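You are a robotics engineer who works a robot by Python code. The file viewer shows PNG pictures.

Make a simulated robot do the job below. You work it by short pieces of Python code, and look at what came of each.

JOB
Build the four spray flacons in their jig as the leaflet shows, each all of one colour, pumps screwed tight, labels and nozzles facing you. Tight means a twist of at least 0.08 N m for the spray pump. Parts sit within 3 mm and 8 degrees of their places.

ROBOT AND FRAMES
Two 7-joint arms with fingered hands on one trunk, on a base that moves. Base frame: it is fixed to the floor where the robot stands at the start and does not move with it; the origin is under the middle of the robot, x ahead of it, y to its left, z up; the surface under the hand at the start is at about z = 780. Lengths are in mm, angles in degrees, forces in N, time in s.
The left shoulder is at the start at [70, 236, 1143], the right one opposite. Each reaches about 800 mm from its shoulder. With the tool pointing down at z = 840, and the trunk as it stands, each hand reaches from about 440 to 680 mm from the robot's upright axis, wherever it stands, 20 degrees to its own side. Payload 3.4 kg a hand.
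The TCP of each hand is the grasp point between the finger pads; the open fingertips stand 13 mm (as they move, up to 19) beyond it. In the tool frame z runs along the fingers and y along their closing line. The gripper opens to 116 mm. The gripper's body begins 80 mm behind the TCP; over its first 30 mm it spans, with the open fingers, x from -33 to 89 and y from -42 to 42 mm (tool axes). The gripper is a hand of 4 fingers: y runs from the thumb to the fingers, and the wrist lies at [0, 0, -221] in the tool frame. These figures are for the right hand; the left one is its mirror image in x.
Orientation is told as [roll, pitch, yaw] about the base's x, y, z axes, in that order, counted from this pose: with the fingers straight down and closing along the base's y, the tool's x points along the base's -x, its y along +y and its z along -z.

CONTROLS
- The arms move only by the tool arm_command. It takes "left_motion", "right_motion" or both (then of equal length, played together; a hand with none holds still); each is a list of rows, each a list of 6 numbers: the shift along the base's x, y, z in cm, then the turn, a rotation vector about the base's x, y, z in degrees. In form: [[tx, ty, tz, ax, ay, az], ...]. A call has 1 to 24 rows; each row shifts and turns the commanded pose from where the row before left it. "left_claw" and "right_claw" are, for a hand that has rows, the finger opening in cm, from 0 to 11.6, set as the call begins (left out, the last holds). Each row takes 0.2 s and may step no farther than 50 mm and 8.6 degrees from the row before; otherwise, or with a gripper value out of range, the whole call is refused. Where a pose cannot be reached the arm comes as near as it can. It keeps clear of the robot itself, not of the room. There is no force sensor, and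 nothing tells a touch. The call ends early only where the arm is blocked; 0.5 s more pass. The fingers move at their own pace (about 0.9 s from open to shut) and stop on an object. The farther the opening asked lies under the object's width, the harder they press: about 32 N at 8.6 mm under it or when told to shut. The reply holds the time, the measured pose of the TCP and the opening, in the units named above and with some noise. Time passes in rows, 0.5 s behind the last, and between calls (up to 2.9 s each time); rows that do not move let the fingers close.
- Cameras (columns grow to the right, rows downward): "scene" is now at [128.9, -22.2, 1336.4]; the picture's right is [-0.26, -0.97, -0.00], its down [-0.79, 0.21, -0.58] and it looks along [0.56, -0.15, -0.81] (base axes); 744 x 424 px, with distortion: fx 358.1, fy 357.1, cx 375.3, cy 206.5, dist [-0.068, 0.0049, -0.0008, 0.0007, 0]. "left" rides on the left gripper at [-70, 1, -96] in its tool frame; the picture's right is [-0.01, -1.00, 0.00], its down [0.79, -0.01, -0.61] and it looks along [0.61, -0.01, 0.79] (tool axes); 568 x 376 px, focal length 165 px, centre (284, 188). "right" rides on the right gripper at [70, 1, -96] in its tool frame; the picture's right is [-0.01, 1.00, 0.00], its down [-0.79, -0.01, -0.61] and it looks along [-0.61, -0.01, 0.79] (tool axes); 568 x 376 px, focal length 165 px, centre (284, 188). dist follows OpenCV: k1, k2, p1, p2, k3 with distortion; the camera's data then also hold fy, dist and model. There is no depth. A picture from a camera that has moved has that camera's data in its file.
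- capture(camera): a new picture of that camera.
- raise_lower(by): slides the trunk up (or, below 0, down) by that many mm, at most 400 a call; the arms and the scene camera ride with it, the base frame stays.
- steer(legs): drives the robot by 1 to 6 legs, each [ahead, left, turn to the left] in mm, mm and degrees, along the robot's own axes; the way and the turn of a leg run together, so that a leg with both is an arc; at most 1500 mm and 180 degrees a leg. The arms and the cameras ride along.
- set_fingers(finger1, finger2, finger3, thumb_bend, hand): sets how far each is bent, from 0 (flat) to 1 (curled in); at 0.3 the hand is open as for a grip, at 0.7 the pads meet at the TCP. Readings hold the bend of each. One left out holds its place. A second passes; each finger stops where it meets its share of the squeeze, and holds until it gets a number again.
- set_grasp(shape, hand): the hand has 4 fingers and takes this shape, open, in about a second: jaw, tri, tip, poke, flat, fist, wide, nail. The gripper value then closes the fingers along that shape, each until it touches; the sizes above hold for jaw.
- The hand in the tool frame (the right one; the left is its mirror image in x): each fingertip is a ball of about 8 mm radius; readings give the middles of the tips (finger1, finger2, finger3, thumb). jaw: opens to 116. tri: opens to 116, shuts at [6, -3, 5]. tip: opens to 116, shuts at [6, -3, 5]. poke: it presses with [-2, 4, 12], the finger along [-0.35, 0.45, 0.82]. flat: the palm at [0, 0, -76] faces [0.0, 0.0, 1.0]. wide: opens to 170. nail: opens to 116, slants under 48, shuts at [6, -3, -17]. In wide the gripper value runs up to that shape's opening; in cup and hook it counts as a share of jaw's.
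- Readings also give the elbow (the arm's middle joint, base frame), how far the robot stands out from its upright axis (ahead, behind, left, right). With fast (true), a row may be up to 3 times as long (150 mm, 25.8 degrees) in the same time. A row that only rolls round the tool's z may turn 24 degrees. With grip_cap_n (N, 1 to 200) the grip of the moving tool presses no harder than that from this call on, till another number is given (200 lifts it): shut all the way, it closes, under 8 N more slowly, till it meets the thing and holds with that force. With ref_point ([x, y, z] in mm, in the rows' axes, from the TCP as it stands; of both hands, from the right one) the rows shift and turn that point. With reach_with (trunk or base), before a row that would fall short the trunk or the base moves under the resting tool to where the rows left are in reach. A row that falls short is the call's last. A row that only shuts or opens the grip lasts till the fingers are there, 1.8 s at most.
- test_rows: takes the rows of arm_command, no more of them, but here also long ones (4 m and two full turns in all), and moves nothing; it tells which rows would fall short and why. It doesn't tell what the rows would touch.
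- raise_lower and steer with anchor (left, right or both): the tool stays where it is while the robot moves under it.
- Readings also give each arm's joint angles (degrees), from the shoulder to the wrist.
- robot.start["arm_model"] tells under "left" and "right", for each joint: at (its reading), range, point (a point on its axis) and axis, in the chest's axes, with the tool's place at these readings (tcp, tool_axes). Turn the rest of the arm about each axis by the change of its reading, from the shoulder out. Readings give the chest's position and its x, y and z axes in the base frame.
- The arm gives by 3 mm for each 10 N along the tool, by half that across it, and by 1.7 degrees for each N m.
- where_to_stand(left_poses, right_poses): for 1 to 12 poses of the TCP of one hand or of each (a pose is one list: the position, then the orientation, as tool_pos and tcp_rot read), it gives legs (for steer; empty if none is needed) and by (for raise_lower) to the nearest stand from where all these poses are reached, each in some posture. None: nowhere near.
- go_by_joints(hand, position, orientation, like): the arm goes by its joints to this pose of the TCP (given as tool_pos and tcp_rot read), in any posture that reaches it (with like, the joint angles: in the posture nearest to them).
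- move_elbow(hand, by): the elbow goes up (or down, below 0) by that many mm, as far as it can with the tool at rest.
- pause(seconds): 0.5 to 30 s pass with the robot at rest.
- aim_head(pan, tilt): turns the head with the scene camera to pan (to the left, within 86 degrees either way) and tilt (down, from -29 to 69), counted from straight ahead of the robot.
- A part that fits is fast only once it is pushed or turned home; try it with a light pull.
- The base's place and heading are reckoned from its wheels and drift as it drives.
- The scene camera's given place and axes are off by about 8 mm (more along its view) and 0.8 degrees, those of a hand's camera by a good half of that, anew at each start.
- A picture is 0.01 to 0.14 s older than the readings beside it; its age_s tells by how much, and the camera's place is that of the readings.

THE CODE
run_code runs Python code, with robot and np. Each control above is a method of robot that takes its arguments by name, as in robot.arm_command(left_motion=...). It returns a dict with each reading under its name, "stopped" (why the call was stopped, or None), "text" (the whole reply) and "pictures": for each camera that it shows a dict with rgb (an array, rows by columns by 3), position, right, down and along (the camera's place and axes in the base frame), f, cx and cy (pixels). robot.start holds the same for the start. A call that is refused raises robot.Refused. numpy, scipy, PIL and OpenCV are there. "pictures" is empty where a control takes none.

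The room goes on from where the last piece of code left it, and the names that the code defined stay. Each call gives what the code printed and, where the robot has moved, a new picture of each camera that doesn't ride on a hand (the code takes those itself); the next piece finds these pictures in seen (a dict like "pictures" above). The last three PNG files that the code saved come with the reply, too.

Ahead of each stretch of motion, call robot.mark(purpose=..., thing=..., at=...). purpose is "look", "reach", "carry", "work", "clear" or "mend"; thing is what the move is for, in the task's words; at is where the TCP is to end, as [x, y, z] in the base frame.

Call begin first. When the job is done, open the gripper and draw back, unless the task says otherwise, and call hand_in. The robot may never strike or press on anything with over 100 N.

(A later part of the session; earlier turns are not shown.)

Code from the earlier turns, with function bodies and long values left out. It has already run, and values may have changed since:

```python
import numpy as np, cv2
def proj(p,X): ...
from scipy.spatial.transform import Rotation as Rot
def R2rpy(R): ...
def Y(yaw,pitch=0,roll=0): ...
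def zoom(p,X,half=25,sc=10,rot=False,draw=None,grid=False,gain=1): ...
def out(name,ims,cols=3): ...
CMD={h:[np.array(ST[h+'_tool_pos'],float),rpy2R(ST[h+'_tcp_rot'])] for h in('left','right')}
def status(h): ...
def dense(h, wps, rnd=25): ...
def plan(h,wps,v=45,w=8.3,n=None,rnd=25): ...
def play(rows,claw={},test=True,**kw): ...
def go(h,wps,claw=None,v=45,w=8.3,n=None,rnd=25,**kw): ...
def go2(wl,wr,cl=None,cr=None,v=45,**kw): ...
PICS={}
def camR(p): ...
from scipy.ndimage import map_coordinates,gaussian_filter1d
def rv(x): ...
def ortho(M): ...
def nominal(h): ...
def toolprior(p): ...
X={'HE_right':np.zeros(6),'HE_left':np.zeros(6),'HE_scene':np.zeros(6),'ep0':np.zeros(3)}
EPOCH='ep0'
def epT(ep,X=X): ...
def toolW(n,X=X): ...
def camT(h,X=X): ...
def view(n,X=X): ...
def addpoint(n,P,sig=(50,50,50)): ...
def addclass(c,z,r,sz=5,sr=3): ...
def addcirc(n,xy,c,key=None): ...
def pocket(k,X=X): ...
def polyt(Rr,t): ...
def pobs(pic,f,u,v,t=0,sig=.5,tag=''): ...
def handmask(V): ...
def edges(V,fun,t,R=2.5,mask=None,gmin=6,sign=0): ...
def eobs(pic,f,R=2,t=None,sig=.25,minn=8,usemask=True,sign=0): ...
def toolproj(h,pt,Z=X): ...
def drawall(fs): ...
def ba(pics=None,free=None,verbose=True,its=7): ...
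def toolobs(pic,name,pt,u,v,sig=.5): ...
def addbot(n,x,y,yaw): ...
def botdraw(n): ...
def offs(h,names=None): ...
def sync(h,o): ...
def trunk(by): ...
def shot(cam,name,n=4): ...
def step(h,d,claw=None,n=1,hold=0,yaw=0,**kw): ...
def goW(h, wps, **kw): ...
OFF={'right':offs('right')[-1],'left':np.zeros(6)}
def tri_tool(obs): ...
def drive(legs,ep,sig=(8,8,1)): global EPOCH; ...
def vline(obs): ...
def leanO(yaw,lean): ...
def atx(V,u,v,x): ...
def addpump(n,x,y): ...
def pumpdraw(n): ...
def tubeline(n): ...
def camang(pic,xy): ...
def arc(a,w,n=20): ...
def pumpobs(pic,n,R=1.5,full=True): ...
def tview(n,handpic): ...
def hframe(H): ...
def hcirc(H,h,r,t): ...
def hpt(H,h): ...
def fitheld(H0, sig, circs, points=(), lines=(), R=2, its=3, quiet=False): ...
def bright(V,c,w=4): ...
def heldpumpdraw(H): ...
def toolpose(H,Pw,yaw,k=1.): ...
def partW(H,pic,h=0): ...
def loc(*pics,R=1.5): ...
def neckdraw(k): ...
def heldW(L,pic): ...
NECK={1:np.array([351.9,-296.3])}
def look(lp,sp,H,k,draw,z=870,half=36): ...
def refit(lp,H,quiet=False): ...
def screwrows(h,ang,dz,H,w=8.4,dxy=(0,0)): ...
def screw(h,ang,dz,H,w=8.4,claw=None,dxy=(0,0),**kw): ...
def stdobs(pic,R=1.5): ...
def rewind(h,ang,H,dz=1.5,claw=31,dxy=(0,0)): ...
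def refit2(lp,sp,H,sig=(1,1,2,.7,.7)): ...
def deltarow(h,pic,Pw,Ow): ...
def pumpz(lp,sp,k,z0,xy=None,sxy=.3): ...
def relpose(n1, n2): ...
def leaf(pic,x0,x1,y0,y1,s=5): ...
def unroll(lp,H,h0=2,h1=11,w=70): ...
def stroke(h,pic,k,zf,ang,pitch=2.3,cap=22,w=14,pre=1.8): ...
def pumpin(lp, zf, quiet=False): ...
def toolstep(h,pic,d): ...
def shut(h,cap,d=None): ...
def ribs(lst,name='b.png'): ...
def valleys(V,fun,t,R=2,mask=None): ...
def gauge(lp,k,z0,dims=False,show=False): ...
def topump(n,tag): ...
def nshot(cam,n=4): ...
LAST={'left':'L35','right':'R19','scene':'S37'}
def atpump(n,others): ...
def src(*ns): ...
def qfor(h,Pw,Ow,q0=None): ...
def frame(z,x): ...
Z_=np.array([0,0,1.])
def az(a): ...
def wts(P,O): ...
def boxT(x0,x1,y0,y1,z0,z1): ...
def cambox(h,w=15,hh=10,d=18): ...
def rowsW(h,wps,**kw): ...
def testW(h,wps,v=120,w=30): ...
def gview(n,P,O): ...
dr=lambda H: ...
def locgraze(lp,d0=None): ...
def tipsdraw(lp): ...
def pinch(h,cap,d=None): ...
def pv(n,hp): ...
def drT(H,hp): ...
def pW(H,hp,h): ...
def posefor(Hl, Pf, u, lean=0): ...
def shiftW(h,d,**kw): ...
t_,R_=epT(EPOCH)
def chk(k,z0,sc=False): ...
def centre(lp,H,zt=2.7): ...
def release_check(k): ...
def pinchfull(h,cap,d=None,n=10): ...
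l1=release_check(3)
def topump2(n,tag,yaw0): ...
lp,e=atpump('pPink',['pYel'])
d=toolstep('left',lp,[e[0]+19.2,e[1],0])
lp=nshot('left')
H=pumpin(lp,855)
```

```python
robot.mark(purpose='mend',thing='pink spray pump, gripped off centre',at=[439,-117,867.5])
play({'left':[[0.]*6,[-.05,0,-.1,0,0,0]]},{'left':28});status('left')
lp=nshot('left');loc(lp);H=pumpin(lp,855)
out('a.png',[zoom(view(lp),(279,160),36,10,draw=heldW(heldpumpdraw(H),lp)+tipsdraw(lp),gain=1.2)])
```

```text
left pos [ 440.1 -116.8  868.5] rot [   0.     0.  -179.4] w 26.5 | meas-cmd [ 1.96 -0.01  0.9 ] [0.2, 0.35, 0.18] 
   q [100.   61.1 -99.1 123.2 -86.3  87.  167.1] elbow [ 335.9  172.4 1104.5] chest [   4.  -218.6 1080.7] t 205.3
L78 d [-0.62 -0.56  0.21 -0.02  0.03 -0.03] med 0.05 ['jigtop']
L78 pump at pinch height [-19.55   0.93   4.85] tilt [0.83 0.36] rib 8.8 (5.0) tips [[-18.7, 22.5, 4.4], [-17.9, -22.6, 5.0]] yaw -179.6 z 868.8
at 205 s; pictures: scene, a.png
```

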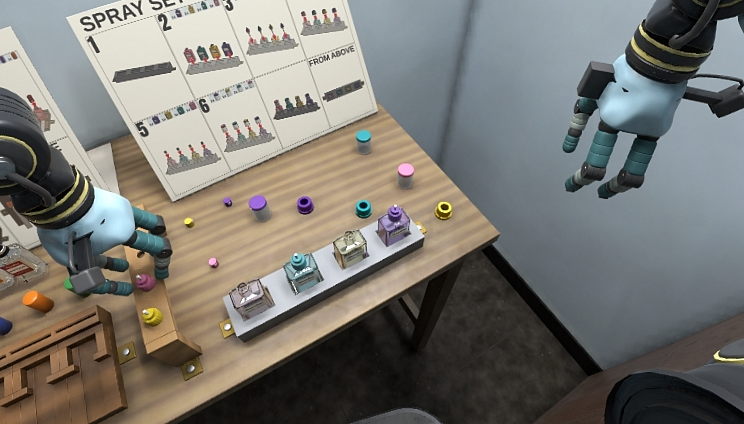

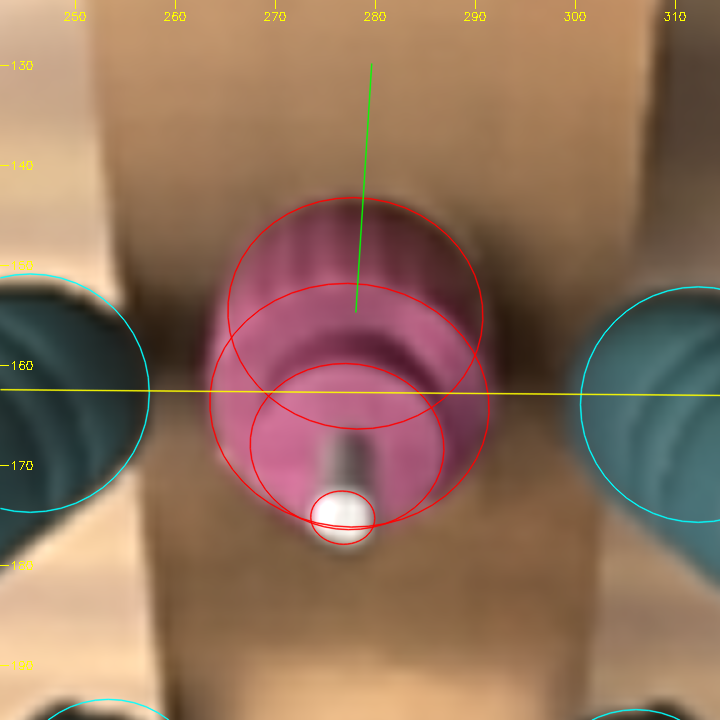

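```python
e=hpt(H,9);d=toolstep('left',lp,[e[0]+18.5,0,e[2]-3.7]);print(d)
pinchfull('left',13,d,n=9)
lp=nshot('left');loc(lp);H=pumpin(lp,855)
out('a.png',[zoom(view(lp),(279,160),36,10,draw=heldW(heldpumpdraw(H),lp)+tipsdraw(lp),gain=1.2)])
```

```text
[-1.05 -0.01 -1.15]
left pos [ 438.6 -117.4  868.4] rot [   0.1    0.  -179.4] w 12.6 | meas-cmd [ 1.51 -0.6   1.95] [0.1, 0.35, 0.18] 
   q [ 99.9  61.3 -99.1 123.4 -86.3  86.9 167.2] elbow [ 335.9  172.4 1104.5] chest [   4.  -218.9 1080.7] t 207.1
   tips [[-19.7, 15.9, 4.9], [18.7, 5.3, 1.3], [19.4, -4.8, -0.3], [-17.8, -13.4, 4.4]]
L79 d [-0.73  0.05  0.06 -0.    0.   -0.06] med 0.10 ['jigtop', 'actPink']
L79 pump at pinch height [-19.57   3.59   4.33] tilt [ 1.15 -0.74] rib 1.0 (2.5) tips [[-19.7, 15.9, 4.9], [-17.8, -13.4, 4.4]] yaw -179.6 z 868.4
at 207 s; pictures: scene, a.png
```

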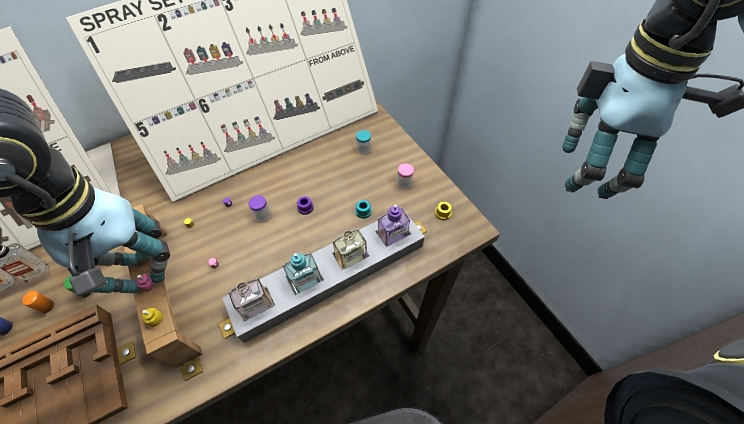

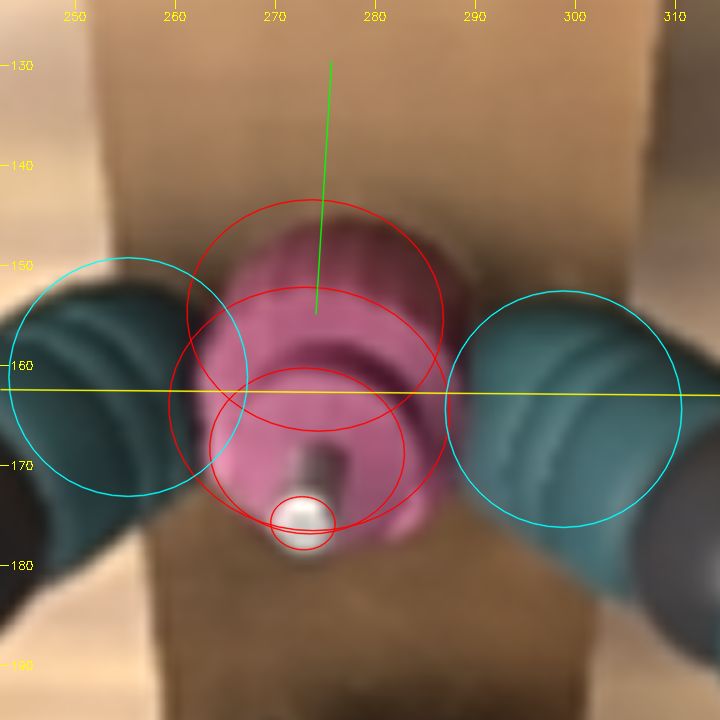

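```python
def fitpump(lp,H0,sp=None,tipS=None,sig=(2,2,1.2,4,4)):
    VL=tview(lp,lp);u,v=bright(VL,proj(VL,hpt(H0,25.4))[0],5);a=np.pi
    pts=[(VL,25.4,u,v,.4)]+([(tview(sp,lp),-53,*tipS,.6)] if tipS else [])
    H=fitheld(np.array(H0,float),np.array(sig),[(VL,0,9.1,arc(a,55)),(VL,17.7,6.1,arc(a,100))],pts,R=2.5,quiet=True)
    print('H',H,'pinch at',hpt(H,H[2]-4),'tips',PICS[lp]['tips'][[0,3]].round(1).tolist());return H
H=fitpump(lp,[-18.5,1,13.4,0,4])
robot.mark(purpose='carry',thing='pink spray pump',at=[439,-117,938])
go('left',[(CMD['left'][0]+[0,0,27],None)],v=10)
lp=nshot('left');loc(lp);H=fitpump(lp,H)
out('a.png',[zoom(view(lp),(279,160),36,10,draw=heldW(heldpumpdraw(H),lp)+tipsdraw(lp),gain=1.2)])
```

```text
H [-18.11   0.67  14.06  -1.3    6.2 ] pinch at [-18.33   1.75   4.06] tips [[-19.7, 15.9, 4.9], [-17.8, -13.4, 4.4]]
left pos [ 437.6 -119.3  894.9] rot [   0.     0.1 -179.4] w 12.2 | meas-cmd [ 0.51 -2.5   1.45] [0.2, 0.25, 0.18] 
   q [102.3  61.2 -96.6 123.1 -82.9  90.2 167.2] elbow [ 337.3  170.5 1110.5] chest [   4.  -218.6 1080.7] t 208.3
L80 d [-0.48  0.76 -0.11  0.02 -0.01 -0.01] med 0.20 ['jigtop', 'colPurH', 'actPink', 'actYel']
H [-18.21   0.78  13.58  -0.04   4.7 ] pinch at [-18.22   1.57   4.03] tips [[-19.7, 15.9, 4.9], [-17.8, -13.4, 4.4]]
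at 208 s; pictures: scene, a.png
```

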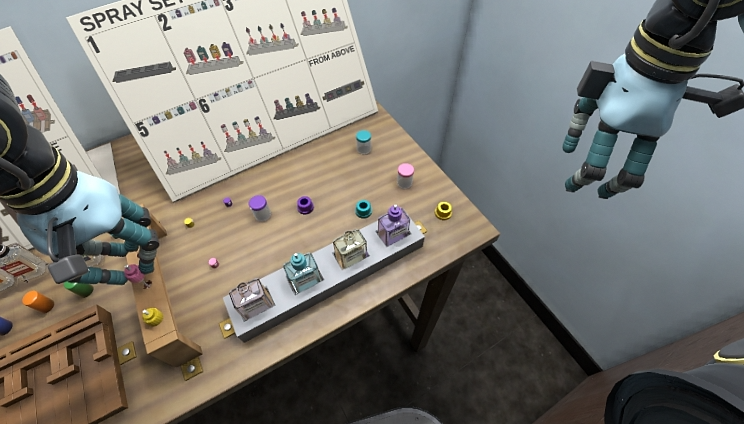

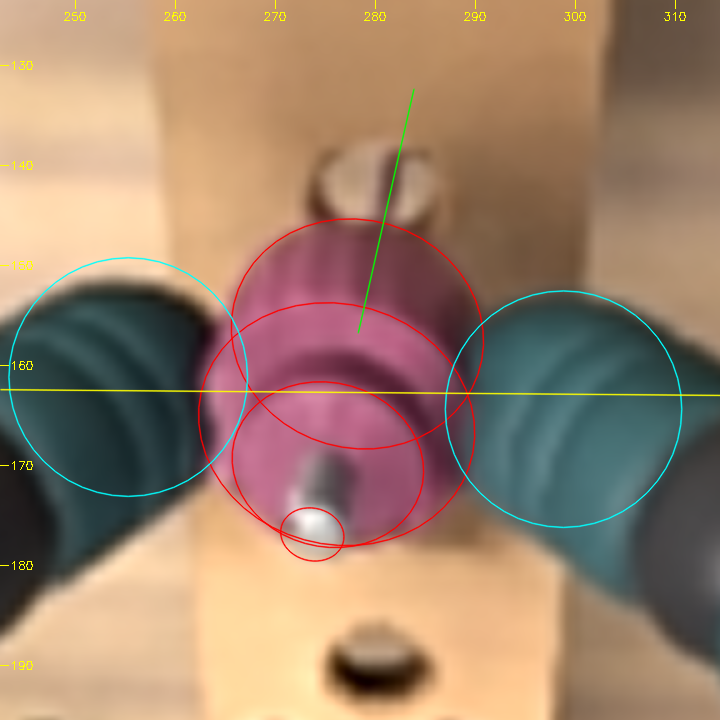

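```python
d=toolstep('left',lp,[0,2.5,-45])
go('left',[(CMD['left'][0]+d,None)],v=15)
lp=nshot('left');sp=nshot('scene');loc(lp,sp);H=fitpump(lp,H)
out('a.png',[zoom(view(lp),(279,160),36,12,draw=heldW(heldpumpdraw(H),lp),gain=1.2),zoom(view(sp),partW(H,lp,-15),36,12,draw=heldW(heldpumpdraw(H),lp),gain=1.2)])
```

```text
left pos [ 437.6 -119.6  939.9] rot [   0.1    0.1 -179.4] w 12.2 | meas-cmd [ 0.57 -0.3   1.45] [0.1, 0.25, 0.18] 
   q [107.2  59.9 -93.9 121.1 -77.   94.8 167. ] elbow [ 339.6  168.2 1128.8] chest [   3.4 -218.5 1082.8] t 209.6
L81 d [-0.03 -0.31 -0.18  0.02  0.01  0.04] med 0.20 ['jigtop', 'colPurH', 'colTealH', 'actPink']
S45 d [ 0.12 -0.19  0.1  -0.02 -0.03  0.02] med 0.11 ['jigtop', 'capTeal', 'capPink', 'colPurH', 'colTealH', 'colYelH', 'actPink', 'actYel', 'actPur']
H [-18.38   0.87  12.98  -0.69   4.45] pinch at [-18.49   1.57   4.03] tips [[-19.7, 15.9, 4.9], [-17.8, -13.4, 4.4]]
at 210 s; pictures: scene, a.png
```

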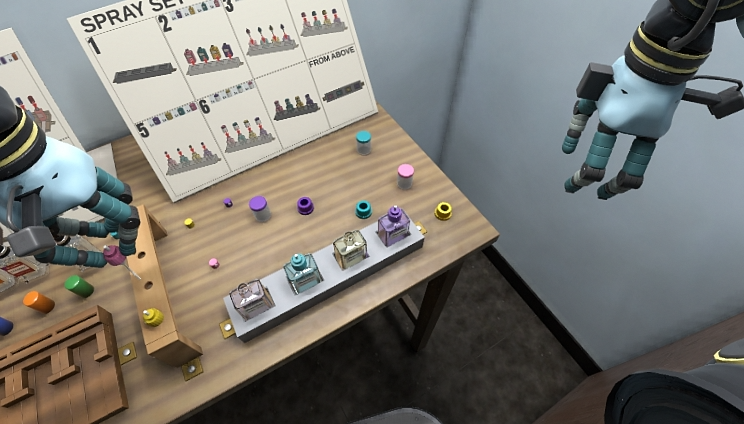

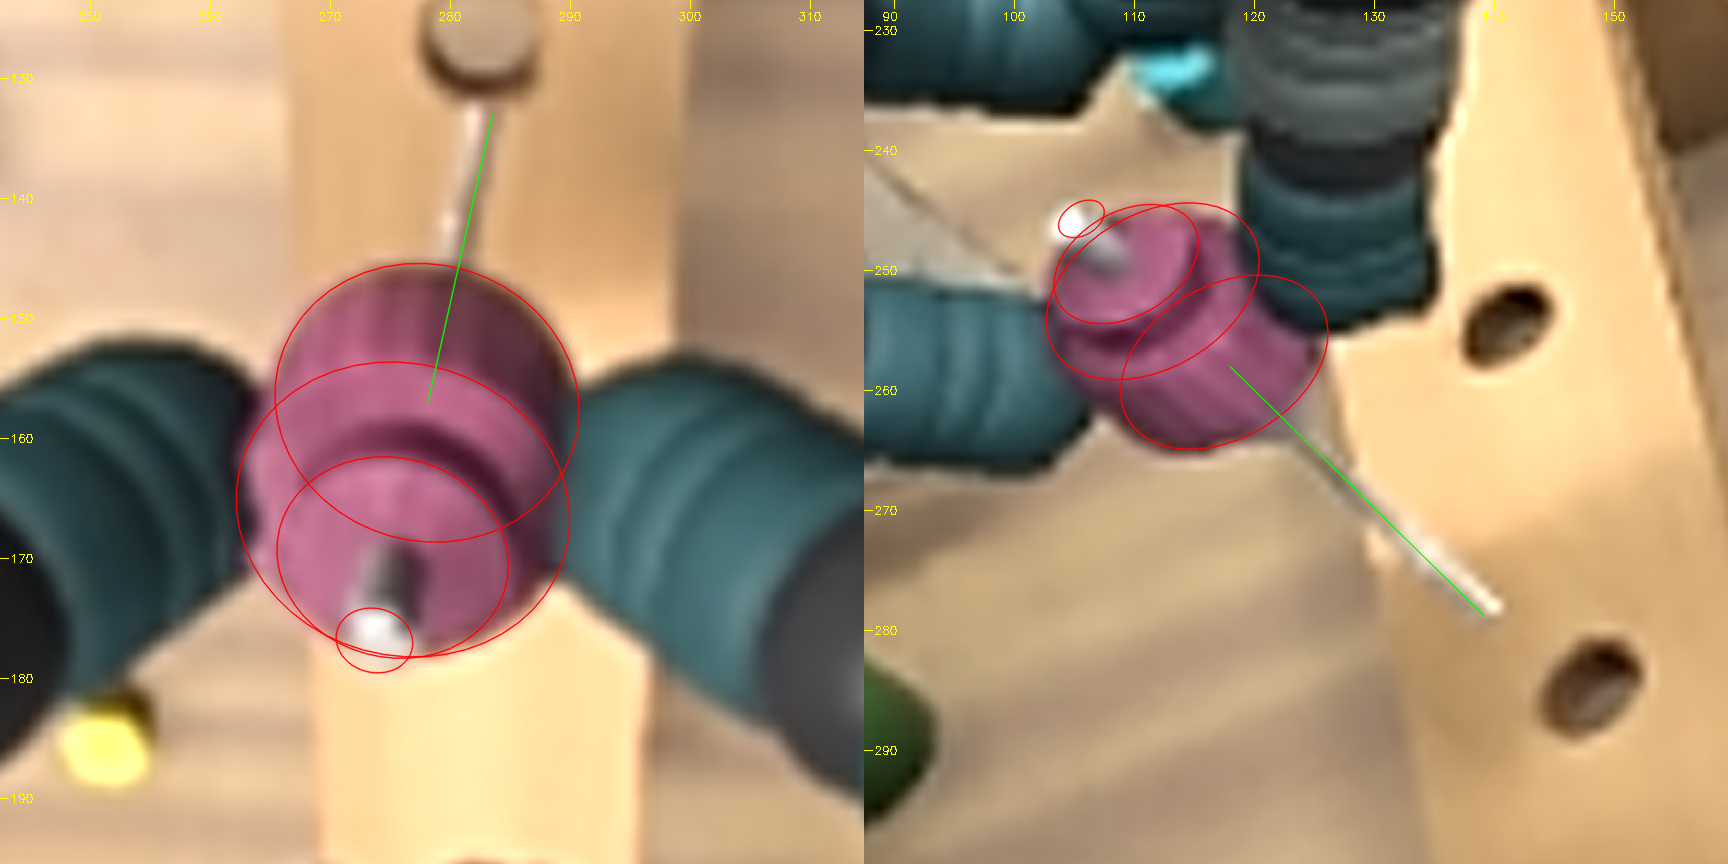

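```python
VL=tview(lp,lp);VS=tview(sp,lp)
H=fitheld(H,np.array([2,2,1.2,3,3]),[(VL,0,9.1,arc(np.pi,55)),(VL,17.7,6.1,arc(np.pi,100))],[(VL,25.4,*bright(VL,(274,176),3),.6),(VS,-53,140.1,278.2,.5),(VS,25.4,105.0,246.0,.5)],lines=[(VL,-10,-53,282.6,134,.4)],R=1.5)
k=0
def overneck(H,k,yaw,tag,mid=None):
    OFF['left']=np.array([1.3,-.8,.3,0.15,.3,0])
    P,O=toolpose(H,[*pocket(k)[:2],922],yaw)
    robot.mark(purpose='carry',thing=tag+' spray pump',at=[float(x) for x in P])
    goW('left',([(mid,None)] if mid is not None else [])+[(P,O)],v=28)
    lp=nshot('left');sp=nshot('scene');loc(lp,sp)
    print(offs('left',[lp]),partW(H,lp),partW(H,lp,-53),pocket(k))
    out('a.png',[zoom(view(lp),(279,152),40,12,draw=heldW(heldpumpdraw(H),lp)+neckdraw(k),gain=1.2),zoom(view(sp),(*pocket(k)[:2],890),40,12,draw=heldW(heldpumpdraw(H),lp)+neckdraw(k),gain=1.2)]);return lp,sp
lp,sp=overneck(H,0,150,'pink')
```

```text
held [-18.56   1.    12.49  -0.74   3.66] +- [0.3  0.11 0.66 0.46 0.3 ] med 0.19
left pos [ 366.9 -231.8  935. ] rot [  3.3  -1.  150.5] w 12.0 | meas-cmd [0.01 0.82 1.14] [0.59, 0.36, 0.28] 
   q [105.4  39.5 -90.7 121.2 -73.   88.9 157.4] elbow [ 384.7   83.9 1140.1] chest [   4.1 -218.1 1078.7] t 211.5
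L82 d [ 0.46  0.29  0.    0.02 -0.03  0.01] med 0.10 ['jigtop']
S46 d [-0.11 -0.28  0.11 -0.02 -0.04  0.01] med 0.12 ['jigtop', 'capTeal', 'capPink', 'colPurH', 'colTealH', 'colYelH', 'actPink', 'actPur']
[[-0.19  0.19  1.12  0.56  0.28  0.3 ]] [ 349.65 -224.04  922.87] [ 349.66 -223.66  869.87] [ 351.17 -225.03  811.  ]
at 211 s; pictures: scene, a.png
```

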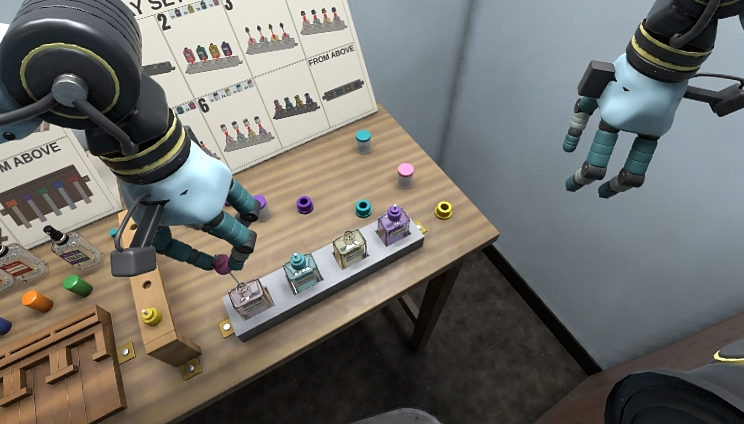

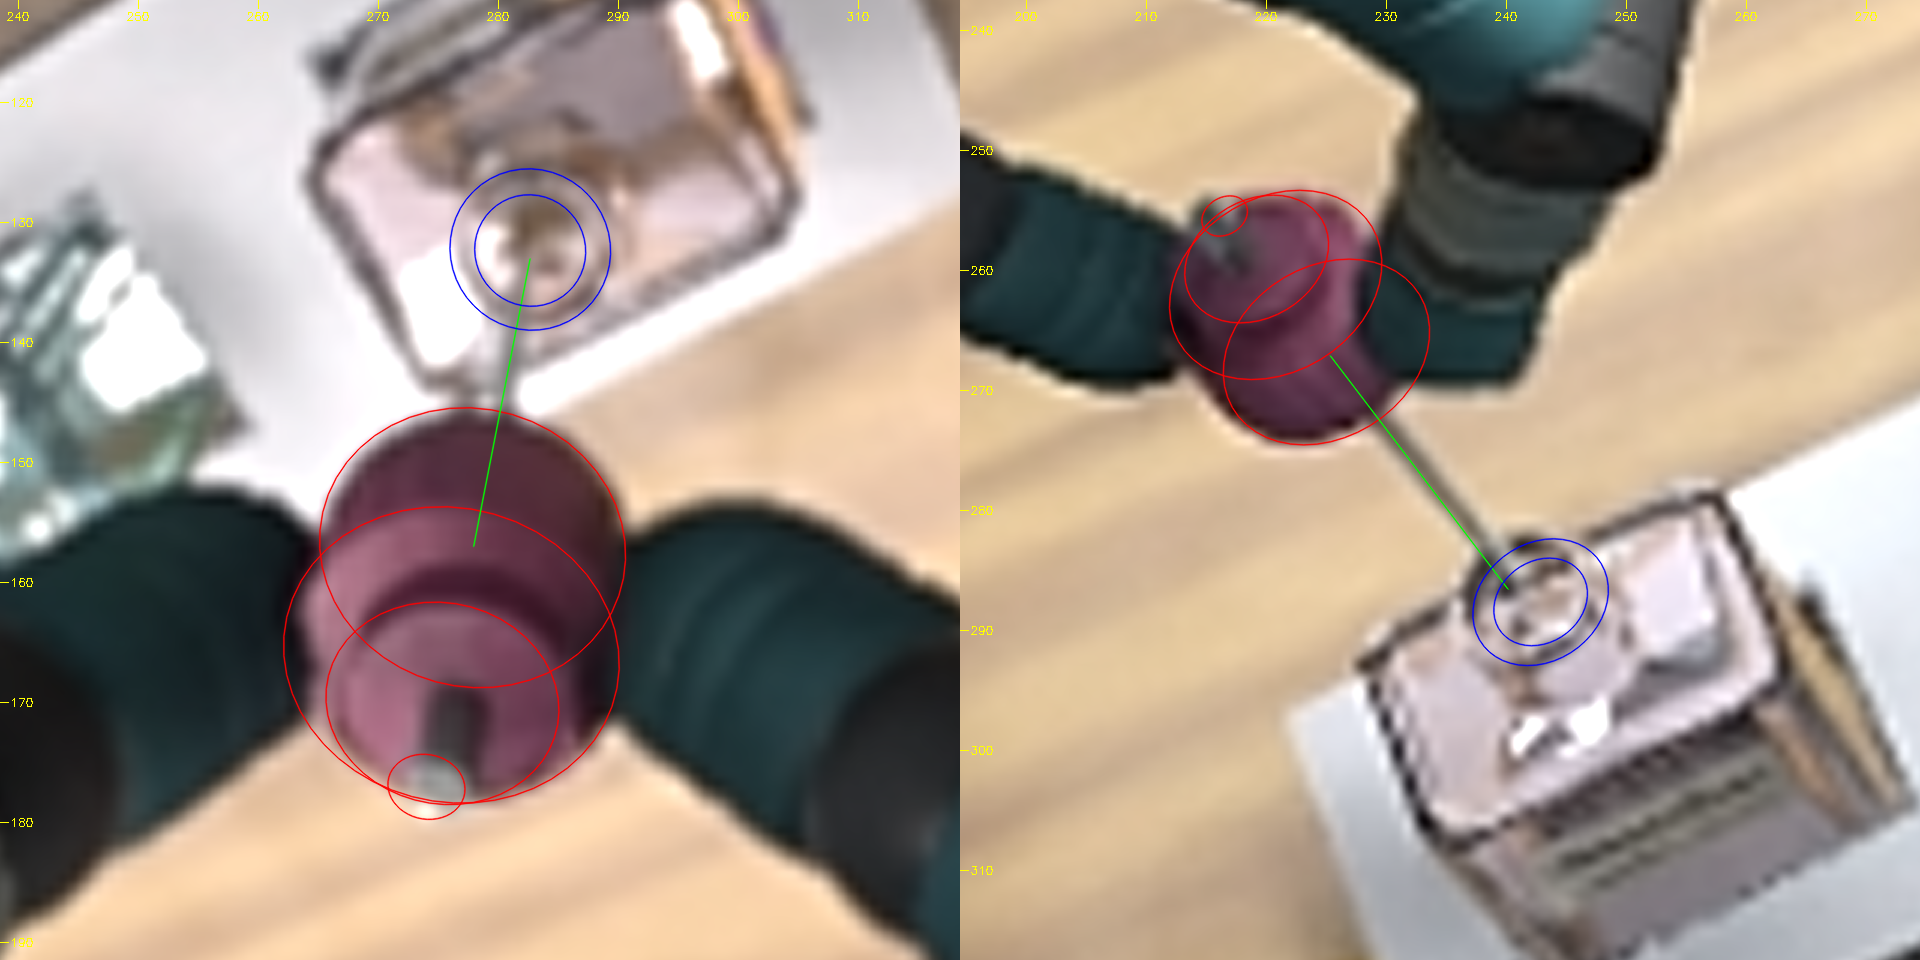

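```python
VL=tview(lp,lp);VS=tview(sp,lp)
H=fitheld(H,np.array([1,1,.5,2,2]),[(VL,0,9.1,arc(np.pi,55)),(VL,17.7,6.1,arc(np.pi,100))],[(VL,25.4,275.3,177,.6),(VS,-53,240.5,285.9,.7),(VS,25.4,215.8,255.8,.5)],lines=[(VL,-10,-53,281.2,139,.4),(VS,-10,-53,235.3,279,.4)],R=1.5)
f=partW(H,lp,-10);print(partW(H,lp,-53),f)
NECK[0]=np.array([351.2,-224.8])
dd=np.r_[NECK[0]-f[:2],876-partW(H,lp,0)[2]];C0=CMD['left'][0].copy()
go('left',[(C0+R_.T@[dd[0]*.7,dd[1]*.7,-5],None),(C0+R_.T@[dd[0]*.7,dd[1]*.7,dd[2]],None)],v=14,rnd=2)
lp=nshot('left');sp=nshot('scene');loc(lp,sp)
print(offs('left',[lp]),partW(H,lp),partW(H,lp,-11))
out('a.png',[zoom(view(lp),(279,152),40,12,draw=heldW(heldpumpdraw(H),lp)+neckdraw(k),gain=1.2),zoom(view(sp),(*pocket(k)[:2],870),30,16,draw=heldW(heldpumpdraw(H),lp)+neckdraw(k),gain=1.2)])
```

```text
held [-18.35   0.59  12.44  -1.25   2.52] +- [0.19 0.11 0.42 0.43 0.32] med 0.29
[ 349.95 -224.56  869.9 ] [ 350.02 -223.93  912.89]
left pos [ 368.3 -235.1  887.4] rot [  3.3  -1.  150.5] w 12.0 | meas-cmd [ 0.58 -1.88  0.43] [0.59, 0.36, 0.28] 
   q [100.7  39.2 -95.  122.4 -80.   84.3 158. ] elbow [ 387.8   80.4 1120.9] chest [   4.1 -218.1 1078.7] t 213.0
L83 d [ 0.4   0.42  0.11  0.02 -0.02  0.04] med 0.10 ['jigtop']
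S47 d [ 0.14 -0.21  0.11 -0.03 -0.01  0.03] med 0.11 ['jigtop', 'capTeal', 'capPink', 'colPurH', 'colTealH', 'colYelH', 'actPink', 'actYel']
[[ 0.33 -1.58  0.57  0.57  0.34  0.3 ]] [ 351.37 -226.16  875.46] [ 351.34 -226.32  864.46]
at 213 s; pictures: scene, a.png
```

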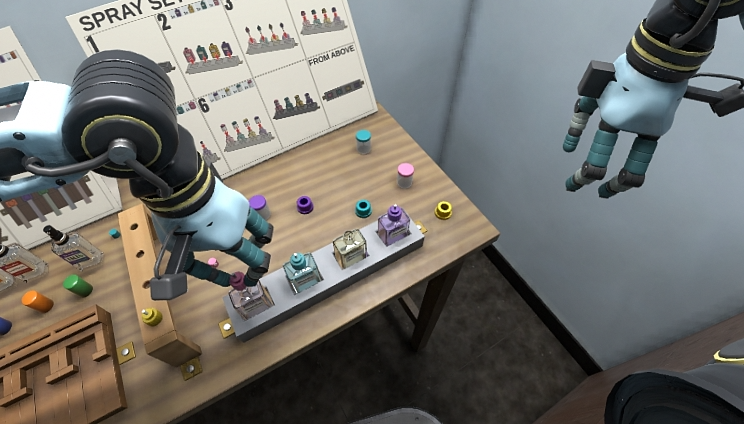

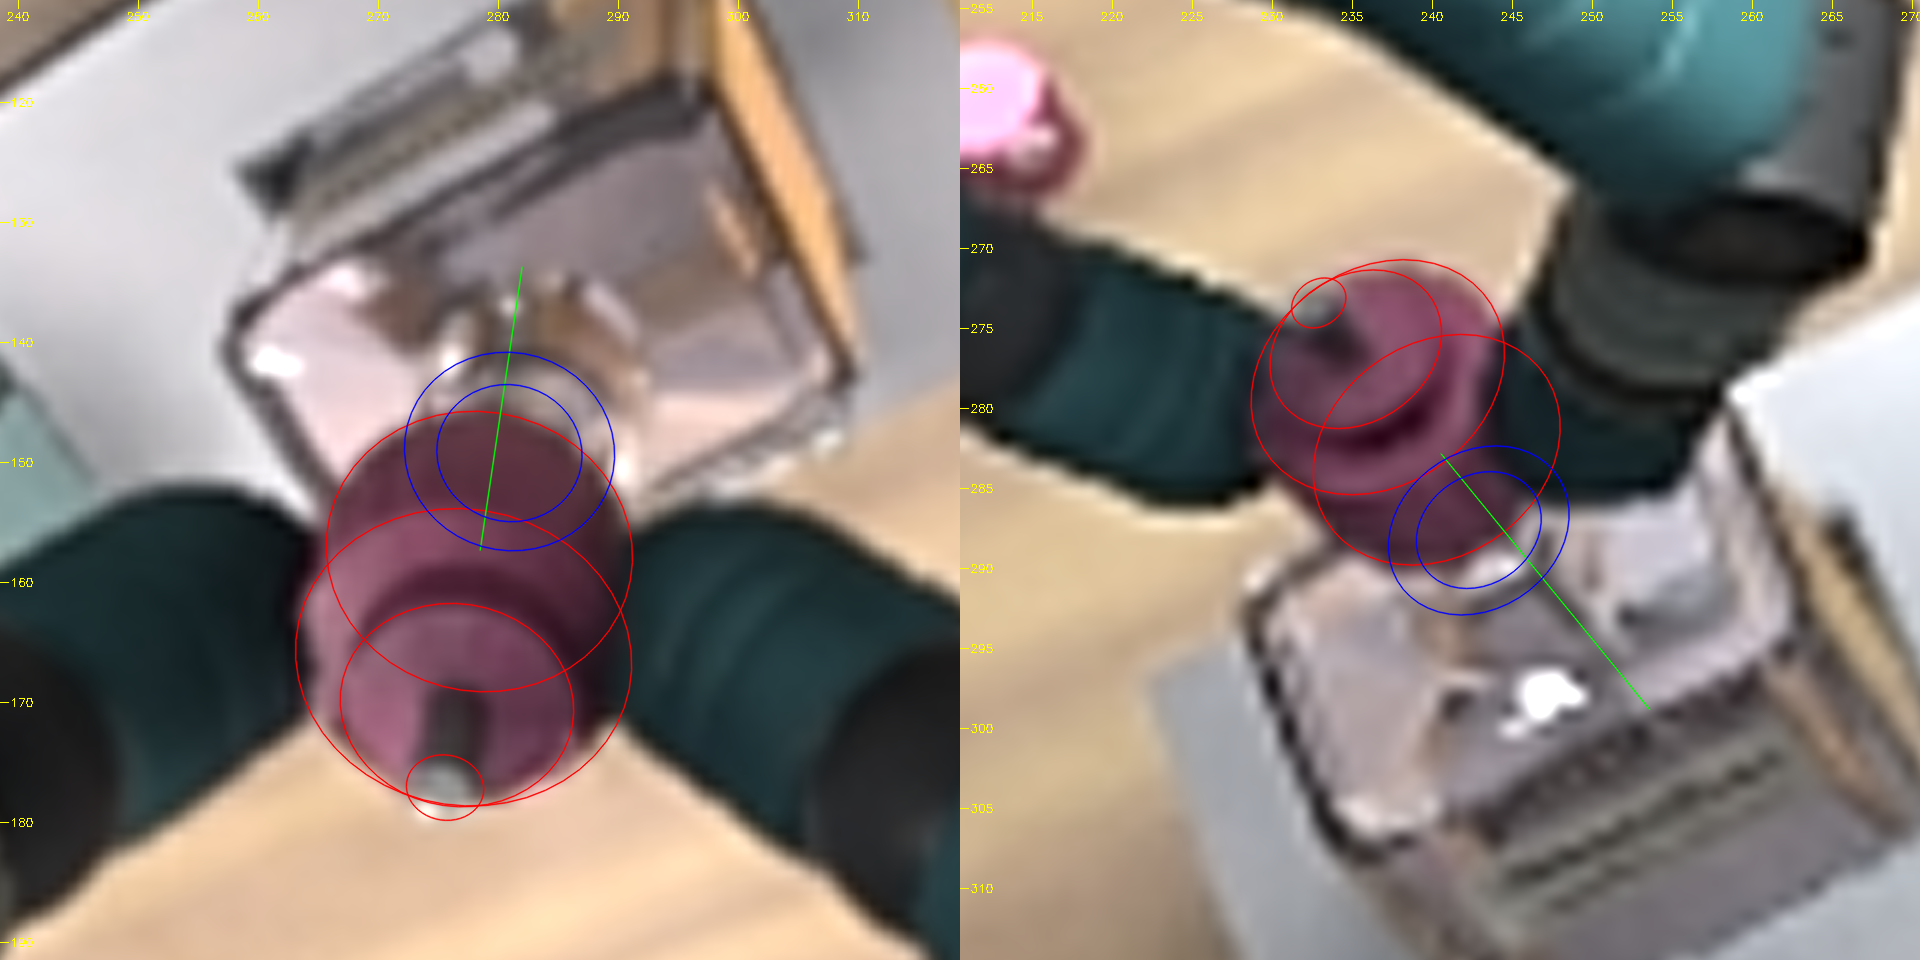

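```python
C0=CMD['left'][0].copy();dd=np.r_[NECK[0]-partW(H,lp,-11)[:2],0]*.65
go('left',[(C0+dd+[0,0,-1.5],None),(C0+dd+[0,0,-15.2],None)],v=4.5,rnd=1)
lp=nshot('left');sp=nshot('scene');loc(lp,sp);H=fitpump(lp,H,sig=(1,1,.5,2,2))
print(offs('left',[lp]),partW(H,lp),partW(H,lp,-11))
x,im=gauge(lp,0,861,show=True);print(x)
out('a.png',[zoom(view(lp),(279,152),40,12,draw=heldW(heldpumpdraw(H),lp)+neckdraw(k),gain=1.2),zoom(view(sp),(*pocket(k)[:2],870),30,16,draw=heldW(heldpumpdraw(H),lp)+neckdraw(k),gain=1.2)])
```

```text
left pos [ 368.5 -233.4  872.7] rot [  3.3  -0.9 150.6] w 12.0 | meas-cmd [ 0.87 -1.17  0.93] [0.54, 0.27, 0.38] 
   q [ 99.3  39.5 -96.3 122.9 -82.2  83.  158.1] elbow [ 386.9   81.4 1113.9] chest [   4.  -218.2 1078.7] t 214.3
L84 d [ 0.51  0.19  0.28 -0.03 -0.01  0.02] med 0.11 ['jigtop']
S48 d [-0.06 -0.32  0.21 -0.   -0.04  0.03] med 0.11 ['jigtop', 'capTeal', 'capPink', 'colPurH', 'colTealH', 'colYelH', 'actPink', 'actYel']
H [-18.61   0.64  12.09   0.02   2.2 ] pinch at [-18.61   0.95   4.01] tips [[-19.6, 14.4, 4.9], [-18.1, -13.7, 4.5]]
[[ 0.35 -1.07  1.17  0.54  0.29  0.33]] [ 351.07 -224.58  861.21] [ 350.8  -224.68  850.21]
[ 350.82 -224.25   -0.75  862.32   25.6    37.2 ]
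at 214 s; pictures: scene, a.png
```

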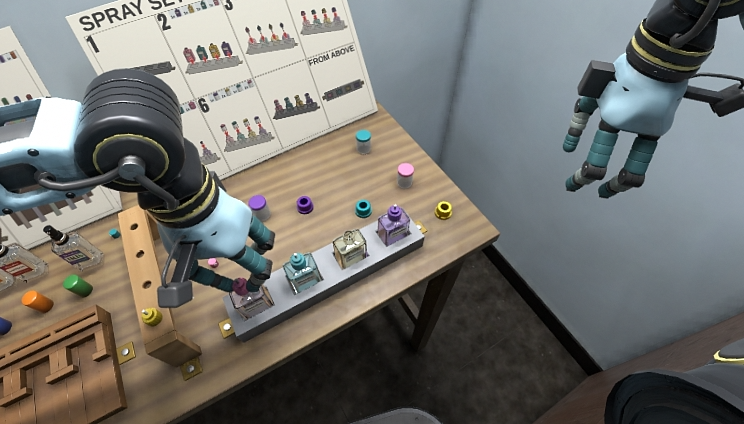

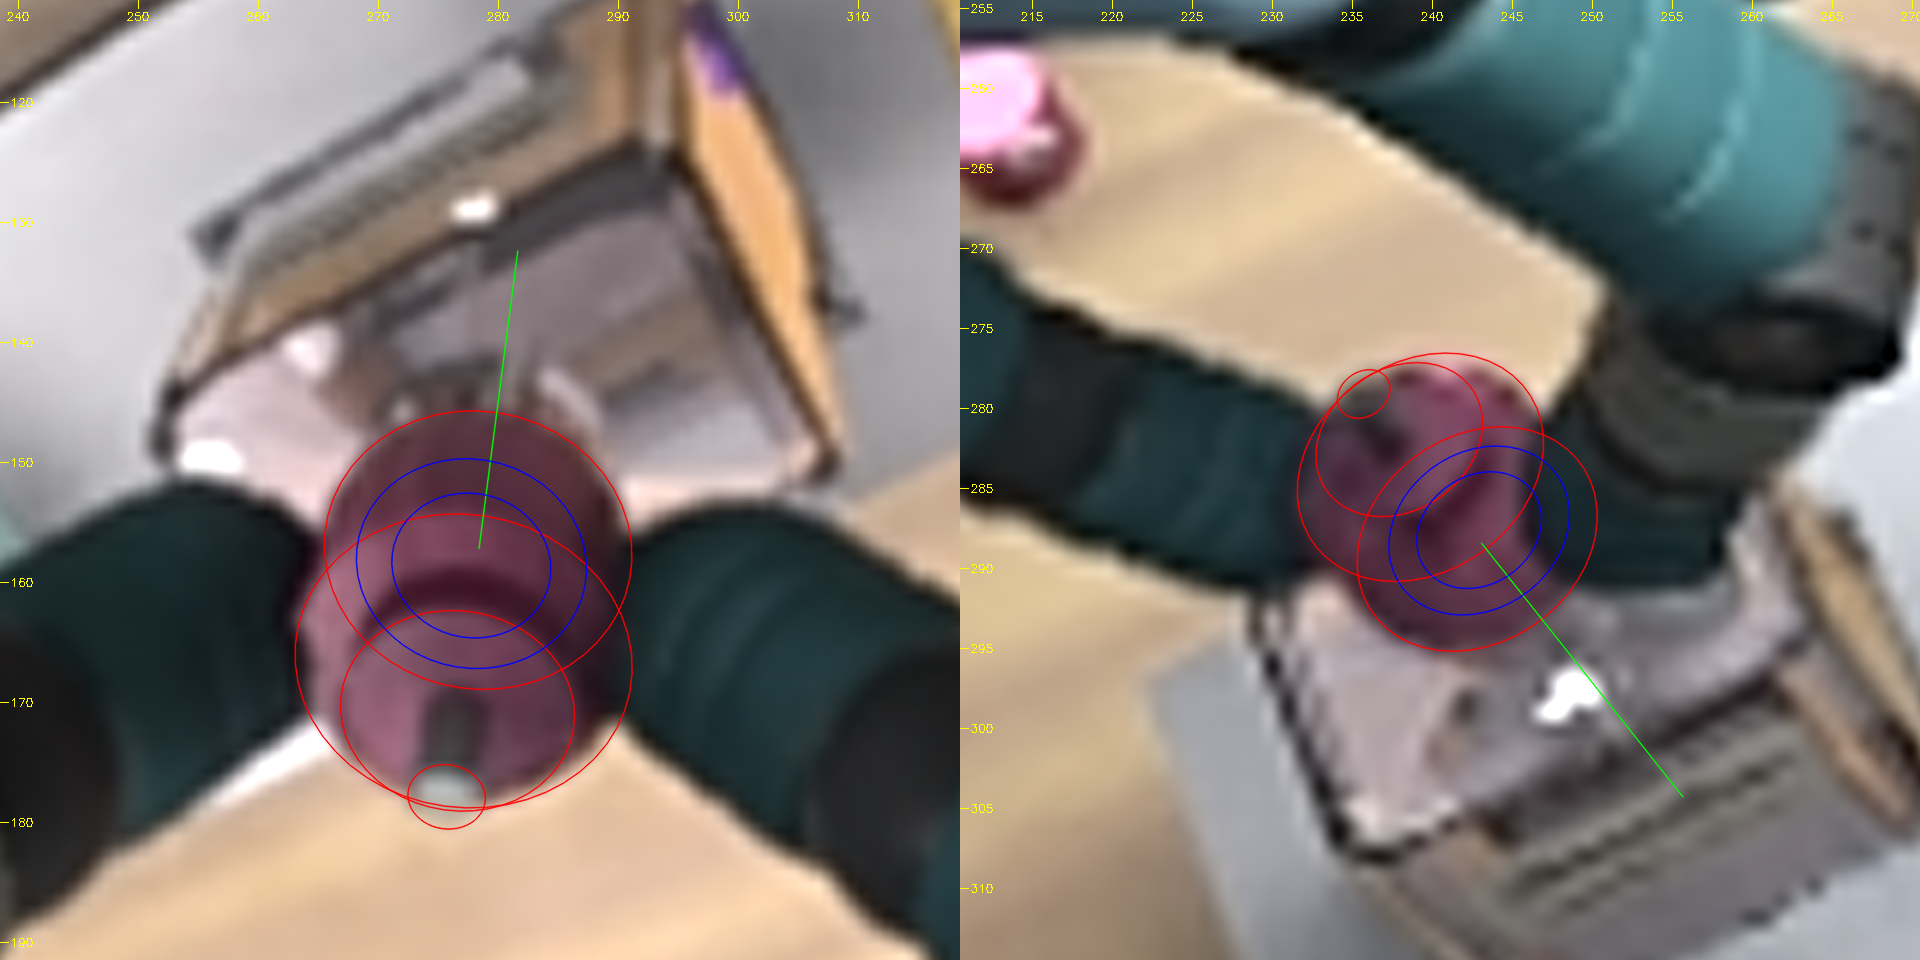

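```python
def presslevel(H,lp,dz,n=2,h='left'):
    # rows that level the held part about its foot while pressing
    P,O=toolW(lp);u=O@hframe(H)[3];r=np.degrees(np.cross(u,Z_));r=R_.T@r
    Pc,Oc=CMD[h];c=Pc+Oc@H[:3];Q=c+rv(r)@(Pc-c)+[0,0,dz];print('level by',r)
    return [[float(x) for x in np.r_[(Q-Pc)/10/n,r/n]] for _ in range(n)]
robot.mark(purpose='work',thing='pink spray pump',at=[369,-223,869])
play({'left':presslevel(H,lp,-2.3)},{},grip_cap_n=16)
play({'left':screwrows('left',-325,-1.7,H,14)},{},fast=True);status('left')
lp,x,H2=chk(0,859.8)
```

```text
level by [ 0.51 -1.37  0.  ]
left pos [ 369.5 -222.8  869.4] rot [   2.2    0.2 -174.2] w 12.0 | meas-cmd [ 0.48 -1.48  1.3 ] [0.29, 0.37, 0.59] 
   q [  93.2   41.8  -91.3  126.3  -88.6   87.1 -164.8] elbow [ 386.9   93.9 1094.6] chest [   3.  -217.9 1082.6] t 220.5
L85 d [ 0.12  0.14 -0.13  0.01 -0.01  0.02] med 0.14 ['jigtop', 'colTealH']
gauge [ 350.92 -225.21   -2.13  858.65   25.6    37.2 ] offs [[ 0.04 -1.27  1.57  0.34  0.36  0.56]]
L85 pump at pinch height [-18.62   1.29   2.  ] tilt [0.9  3.01] rib -5.2 (4.8) tips [[-19.6, 14.4, 4.9], [-18.2, -13.0, 4.6]] yaw -174.4 z 869.7
[-18.76   0.82  10.98   0.9    3.01]
at 220 s; pictures: scene, a.png
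```

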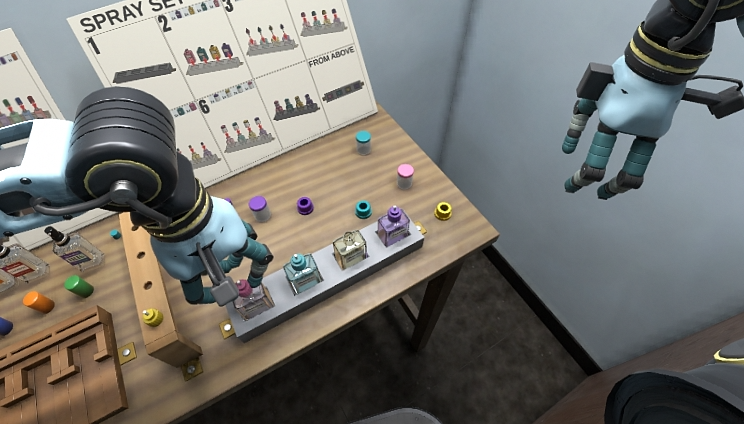

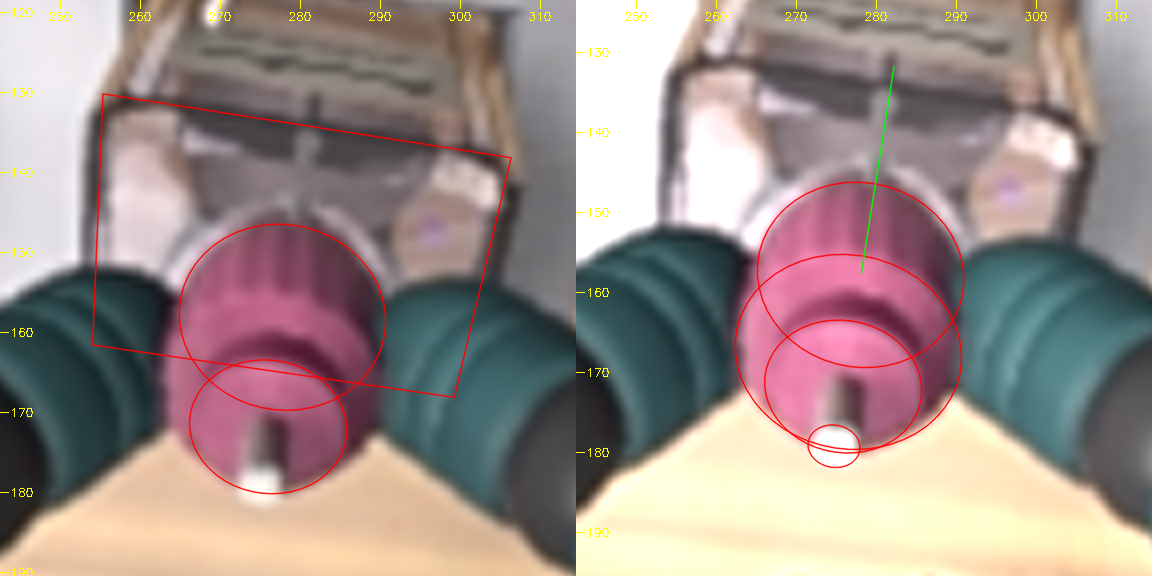

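```python
def rewind2(k,zf,yaw1,off,claw=30):
    P,O=toolW(LAST['left']);y0=R2rpy(O)[2];OFF['left']=np.array(off,float);c=np.r_[NECK[k],zf]
    while y0>yaw1: y0-=360
    n=int(np.ceil((yaw1-y0)/23.5));rows=[[0.]*6];t,R=epT(EPOCH);Pp,Op=CMD['left']
    for i in range(1,n+1):
        Ow=Y(y0+(yaw1-y0)*i/n);Pw=c-Ow@[-18.6,.4,11.4]
        Pc=R.T@(Pw-t)-OFF['left'][:3];Oc=rv(-OFF['left'][3:])@R.T@Ow
        rows.append([float(v) for v in np.r_[(Pc-Pp)/10,Rot.from_matrix(Oc@Op.T).as_rotvec(degrees=True)]]);Pp,Op=Pc,Oc
    play({'left':rows},{'left':claw},fast=True);status('left')
NECK[0]=np.array([351.0,-225.0])
rewind2(0,859,152,[.6,-1.,.9,.4,.3,.3])
lp,x,H=chk(0,859)
```

```text
left pos [ 367.2 -233.4  869.8] rot [  0.2   0.1 152.2] w 31.4 | meas-cmd [ 0.28 -0.44  0.3 ] [0.18, 0.31, 0.28] 
   q [ 98.8  37.3 -96.9 123.5 -85.2  84.7 162.8] elbow [ 392.8   73.1 1116.7] chest [   3.8 -217.7 1083.5] t 225.1
L86 d [-0.03  0.84 -0.16  0.05 -0.    0.02] med 0.10 ['jigtop']
gauge [ 351.44 -225.14   -2.84  859.68   25.6    37.2 ] offs [[ 0.41 -0.45 -0.08  0.25  0.27  0.33]]
L86 pump at pinch height [-16.54  -0.16   0.73] tilt [1.03 1.53] rib -7.1 (1.6) tips [[-19.3, 22.7, 3.6], [-18.4, -23.9, 3.4]] yaw 152.0 z 869.4
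[-16.71  -0.4    9.72   1.03   1.53]
at 225 s; pictures: scene, a.png
```

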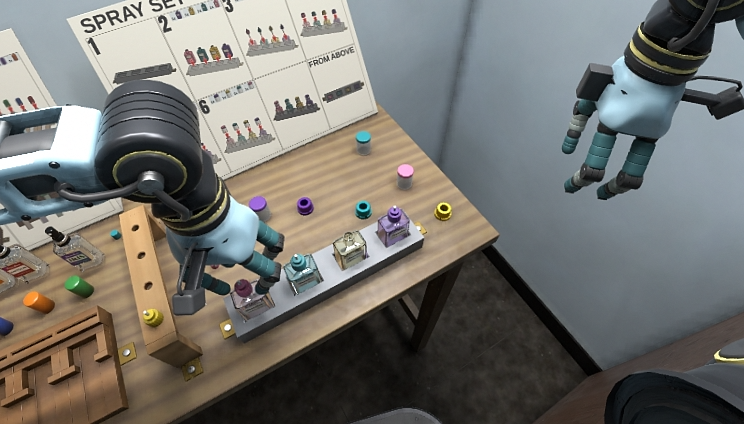

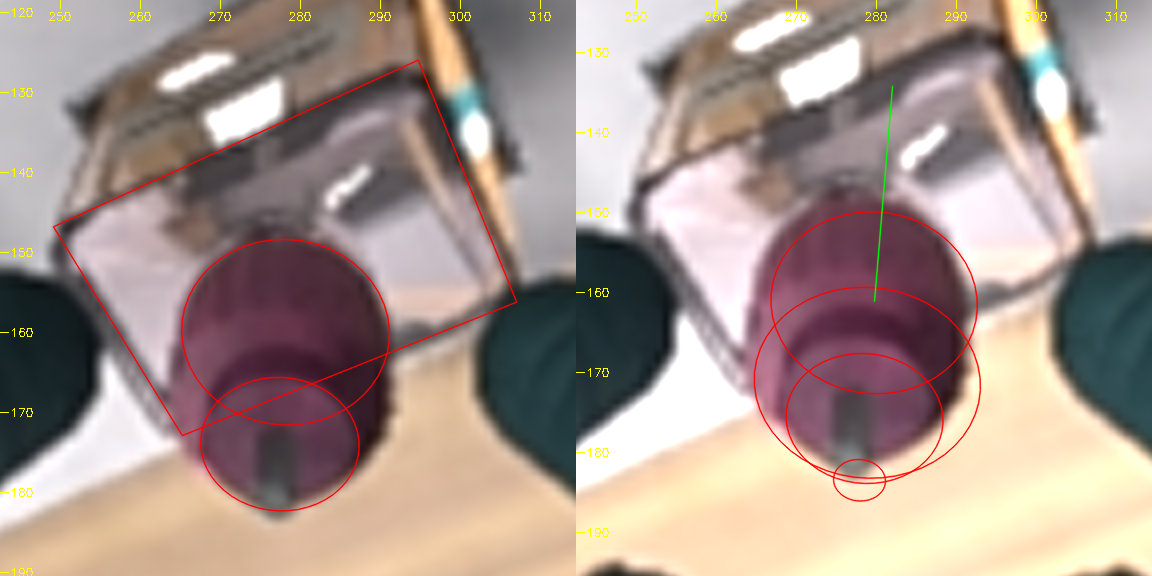

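```python
def pumpin2(lp,xy,zf,quiet=False,sxy=2):
    P,O=toolW(lp);VL=tview(lp,lp);a=np.pi;up=O.T@Z_
    H0=np.r_[O.T@(np.r_[xy,zf]-P),np.degrees(up[:2])]
    H=fitheld(H0,np.array([sxy,sxy,.3,1.,1.]),[(VL,0,9.1,arc(a,65)),(VL,17.7,6.1,arc(a,100))],R=2.5,its=4,quiet=True)
    U=unroll(lp,H,3,10,35).mean(0);D=U/gaussian_filter1d(U,40)-1;t=np.radians(np.arange(-35,35,.25));c=(D*np.hanning(len(D))*np.exp(1j*18*t)).sum()
    if not quiet: print(lp,'pump at pinch height',hpt(H,9),'tilt',H[3:],'rib %.1f (%.1f)'%(np.degrees(np.angle(c))/18,abs(c)),'tips',PICS[lp]['tips'][[0,3]].round(1).tolist(),'yaw %.1f z %.1f'%(R2rpy(O)[2],P[2]))
    return H
def chk(k,z0,held=False):
    lp=nshot('left');loc(lp)
    x,im=gauge(lp,k,z0,show=True);print('gauge',x,'offs',offs('left',[lp]))
    if held:
        P,O=toolW(lp);t=PICS[lp]['tips'];H=pumpin2(lp,(P+O@[-18.6,(t[0,1]+t[3,1])/2,4])[:2],z0)
    else: H=pumpin2(lp,x[:2],x[3])
    out('a.png',[im,zoom(view(lp),(279,160),36,8,draw=heldW(heldpumpdraw(H),lp),gain=1.5)]);return lp,x,H
H=pumpin2(lp,x[:2],859.3)
def centre(lp,H,zt=2.7,xt=-18.6):
    e=hpt(H,9);return toolstep('left',lp,[e[0]-xt,e[1]-.6,e[2]-zt])*.8
d=centre(lp,H);print(d)
pinchfull('left',16,d,n=9)
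lp,x,H=chk(0,859.3,True)
```

```text
L86 pump at pinch height [-17.66   0.86   1.08] tilt [0.93 0.58] rib -0.9 (1.6) tips [[-19.3, 22.7, 3.6], [-18.4, -23.9, 3.4]] yaw 152.0 z 869.4
[ 0.57 -0.53  1.3 ]
left pos [ 368.8 -234.   870.9] rot [  0.3   0.1 152.2] w 9.8 | meas-cmd [ 1.31 -0.51  0.1 ] [0.09, 0.35, 0.28] 
   q [ 98.9  37.2 -96.7 123.2 -85.   84.7 162.6] elbow [ 392.5   71.1 1117.1] chest [   3.8 -217.7 1083.5] t 227.4
   tips [[-19.3, 14.9, 3.7], [20.0, 4.7, 4.0], [19.4, -5.4, 4.2], [-17.7, -14.3, 3.4]]
L87 d [ 0.19  0.56 -0.27  0.06 -0.01  0.07] med 0.13 ['jigtop']
gauge [ 351.21 -225.15   -2.66  860.09   25.6    37.2 ] offs [[ 0.74 -0.66 -0.23  0.16  0.26  0.35]]
L87 pump at pinch height [-18.84   0.79   2.23] tilt [1.05 1.32] rib -1.3 (1.9) tips [[-19.3, 14.9, 3.7], [-17.7, -14.3, 3.4]] yaw 152.1 z 870.6
at 227 s; pictures: scene, a.png
```

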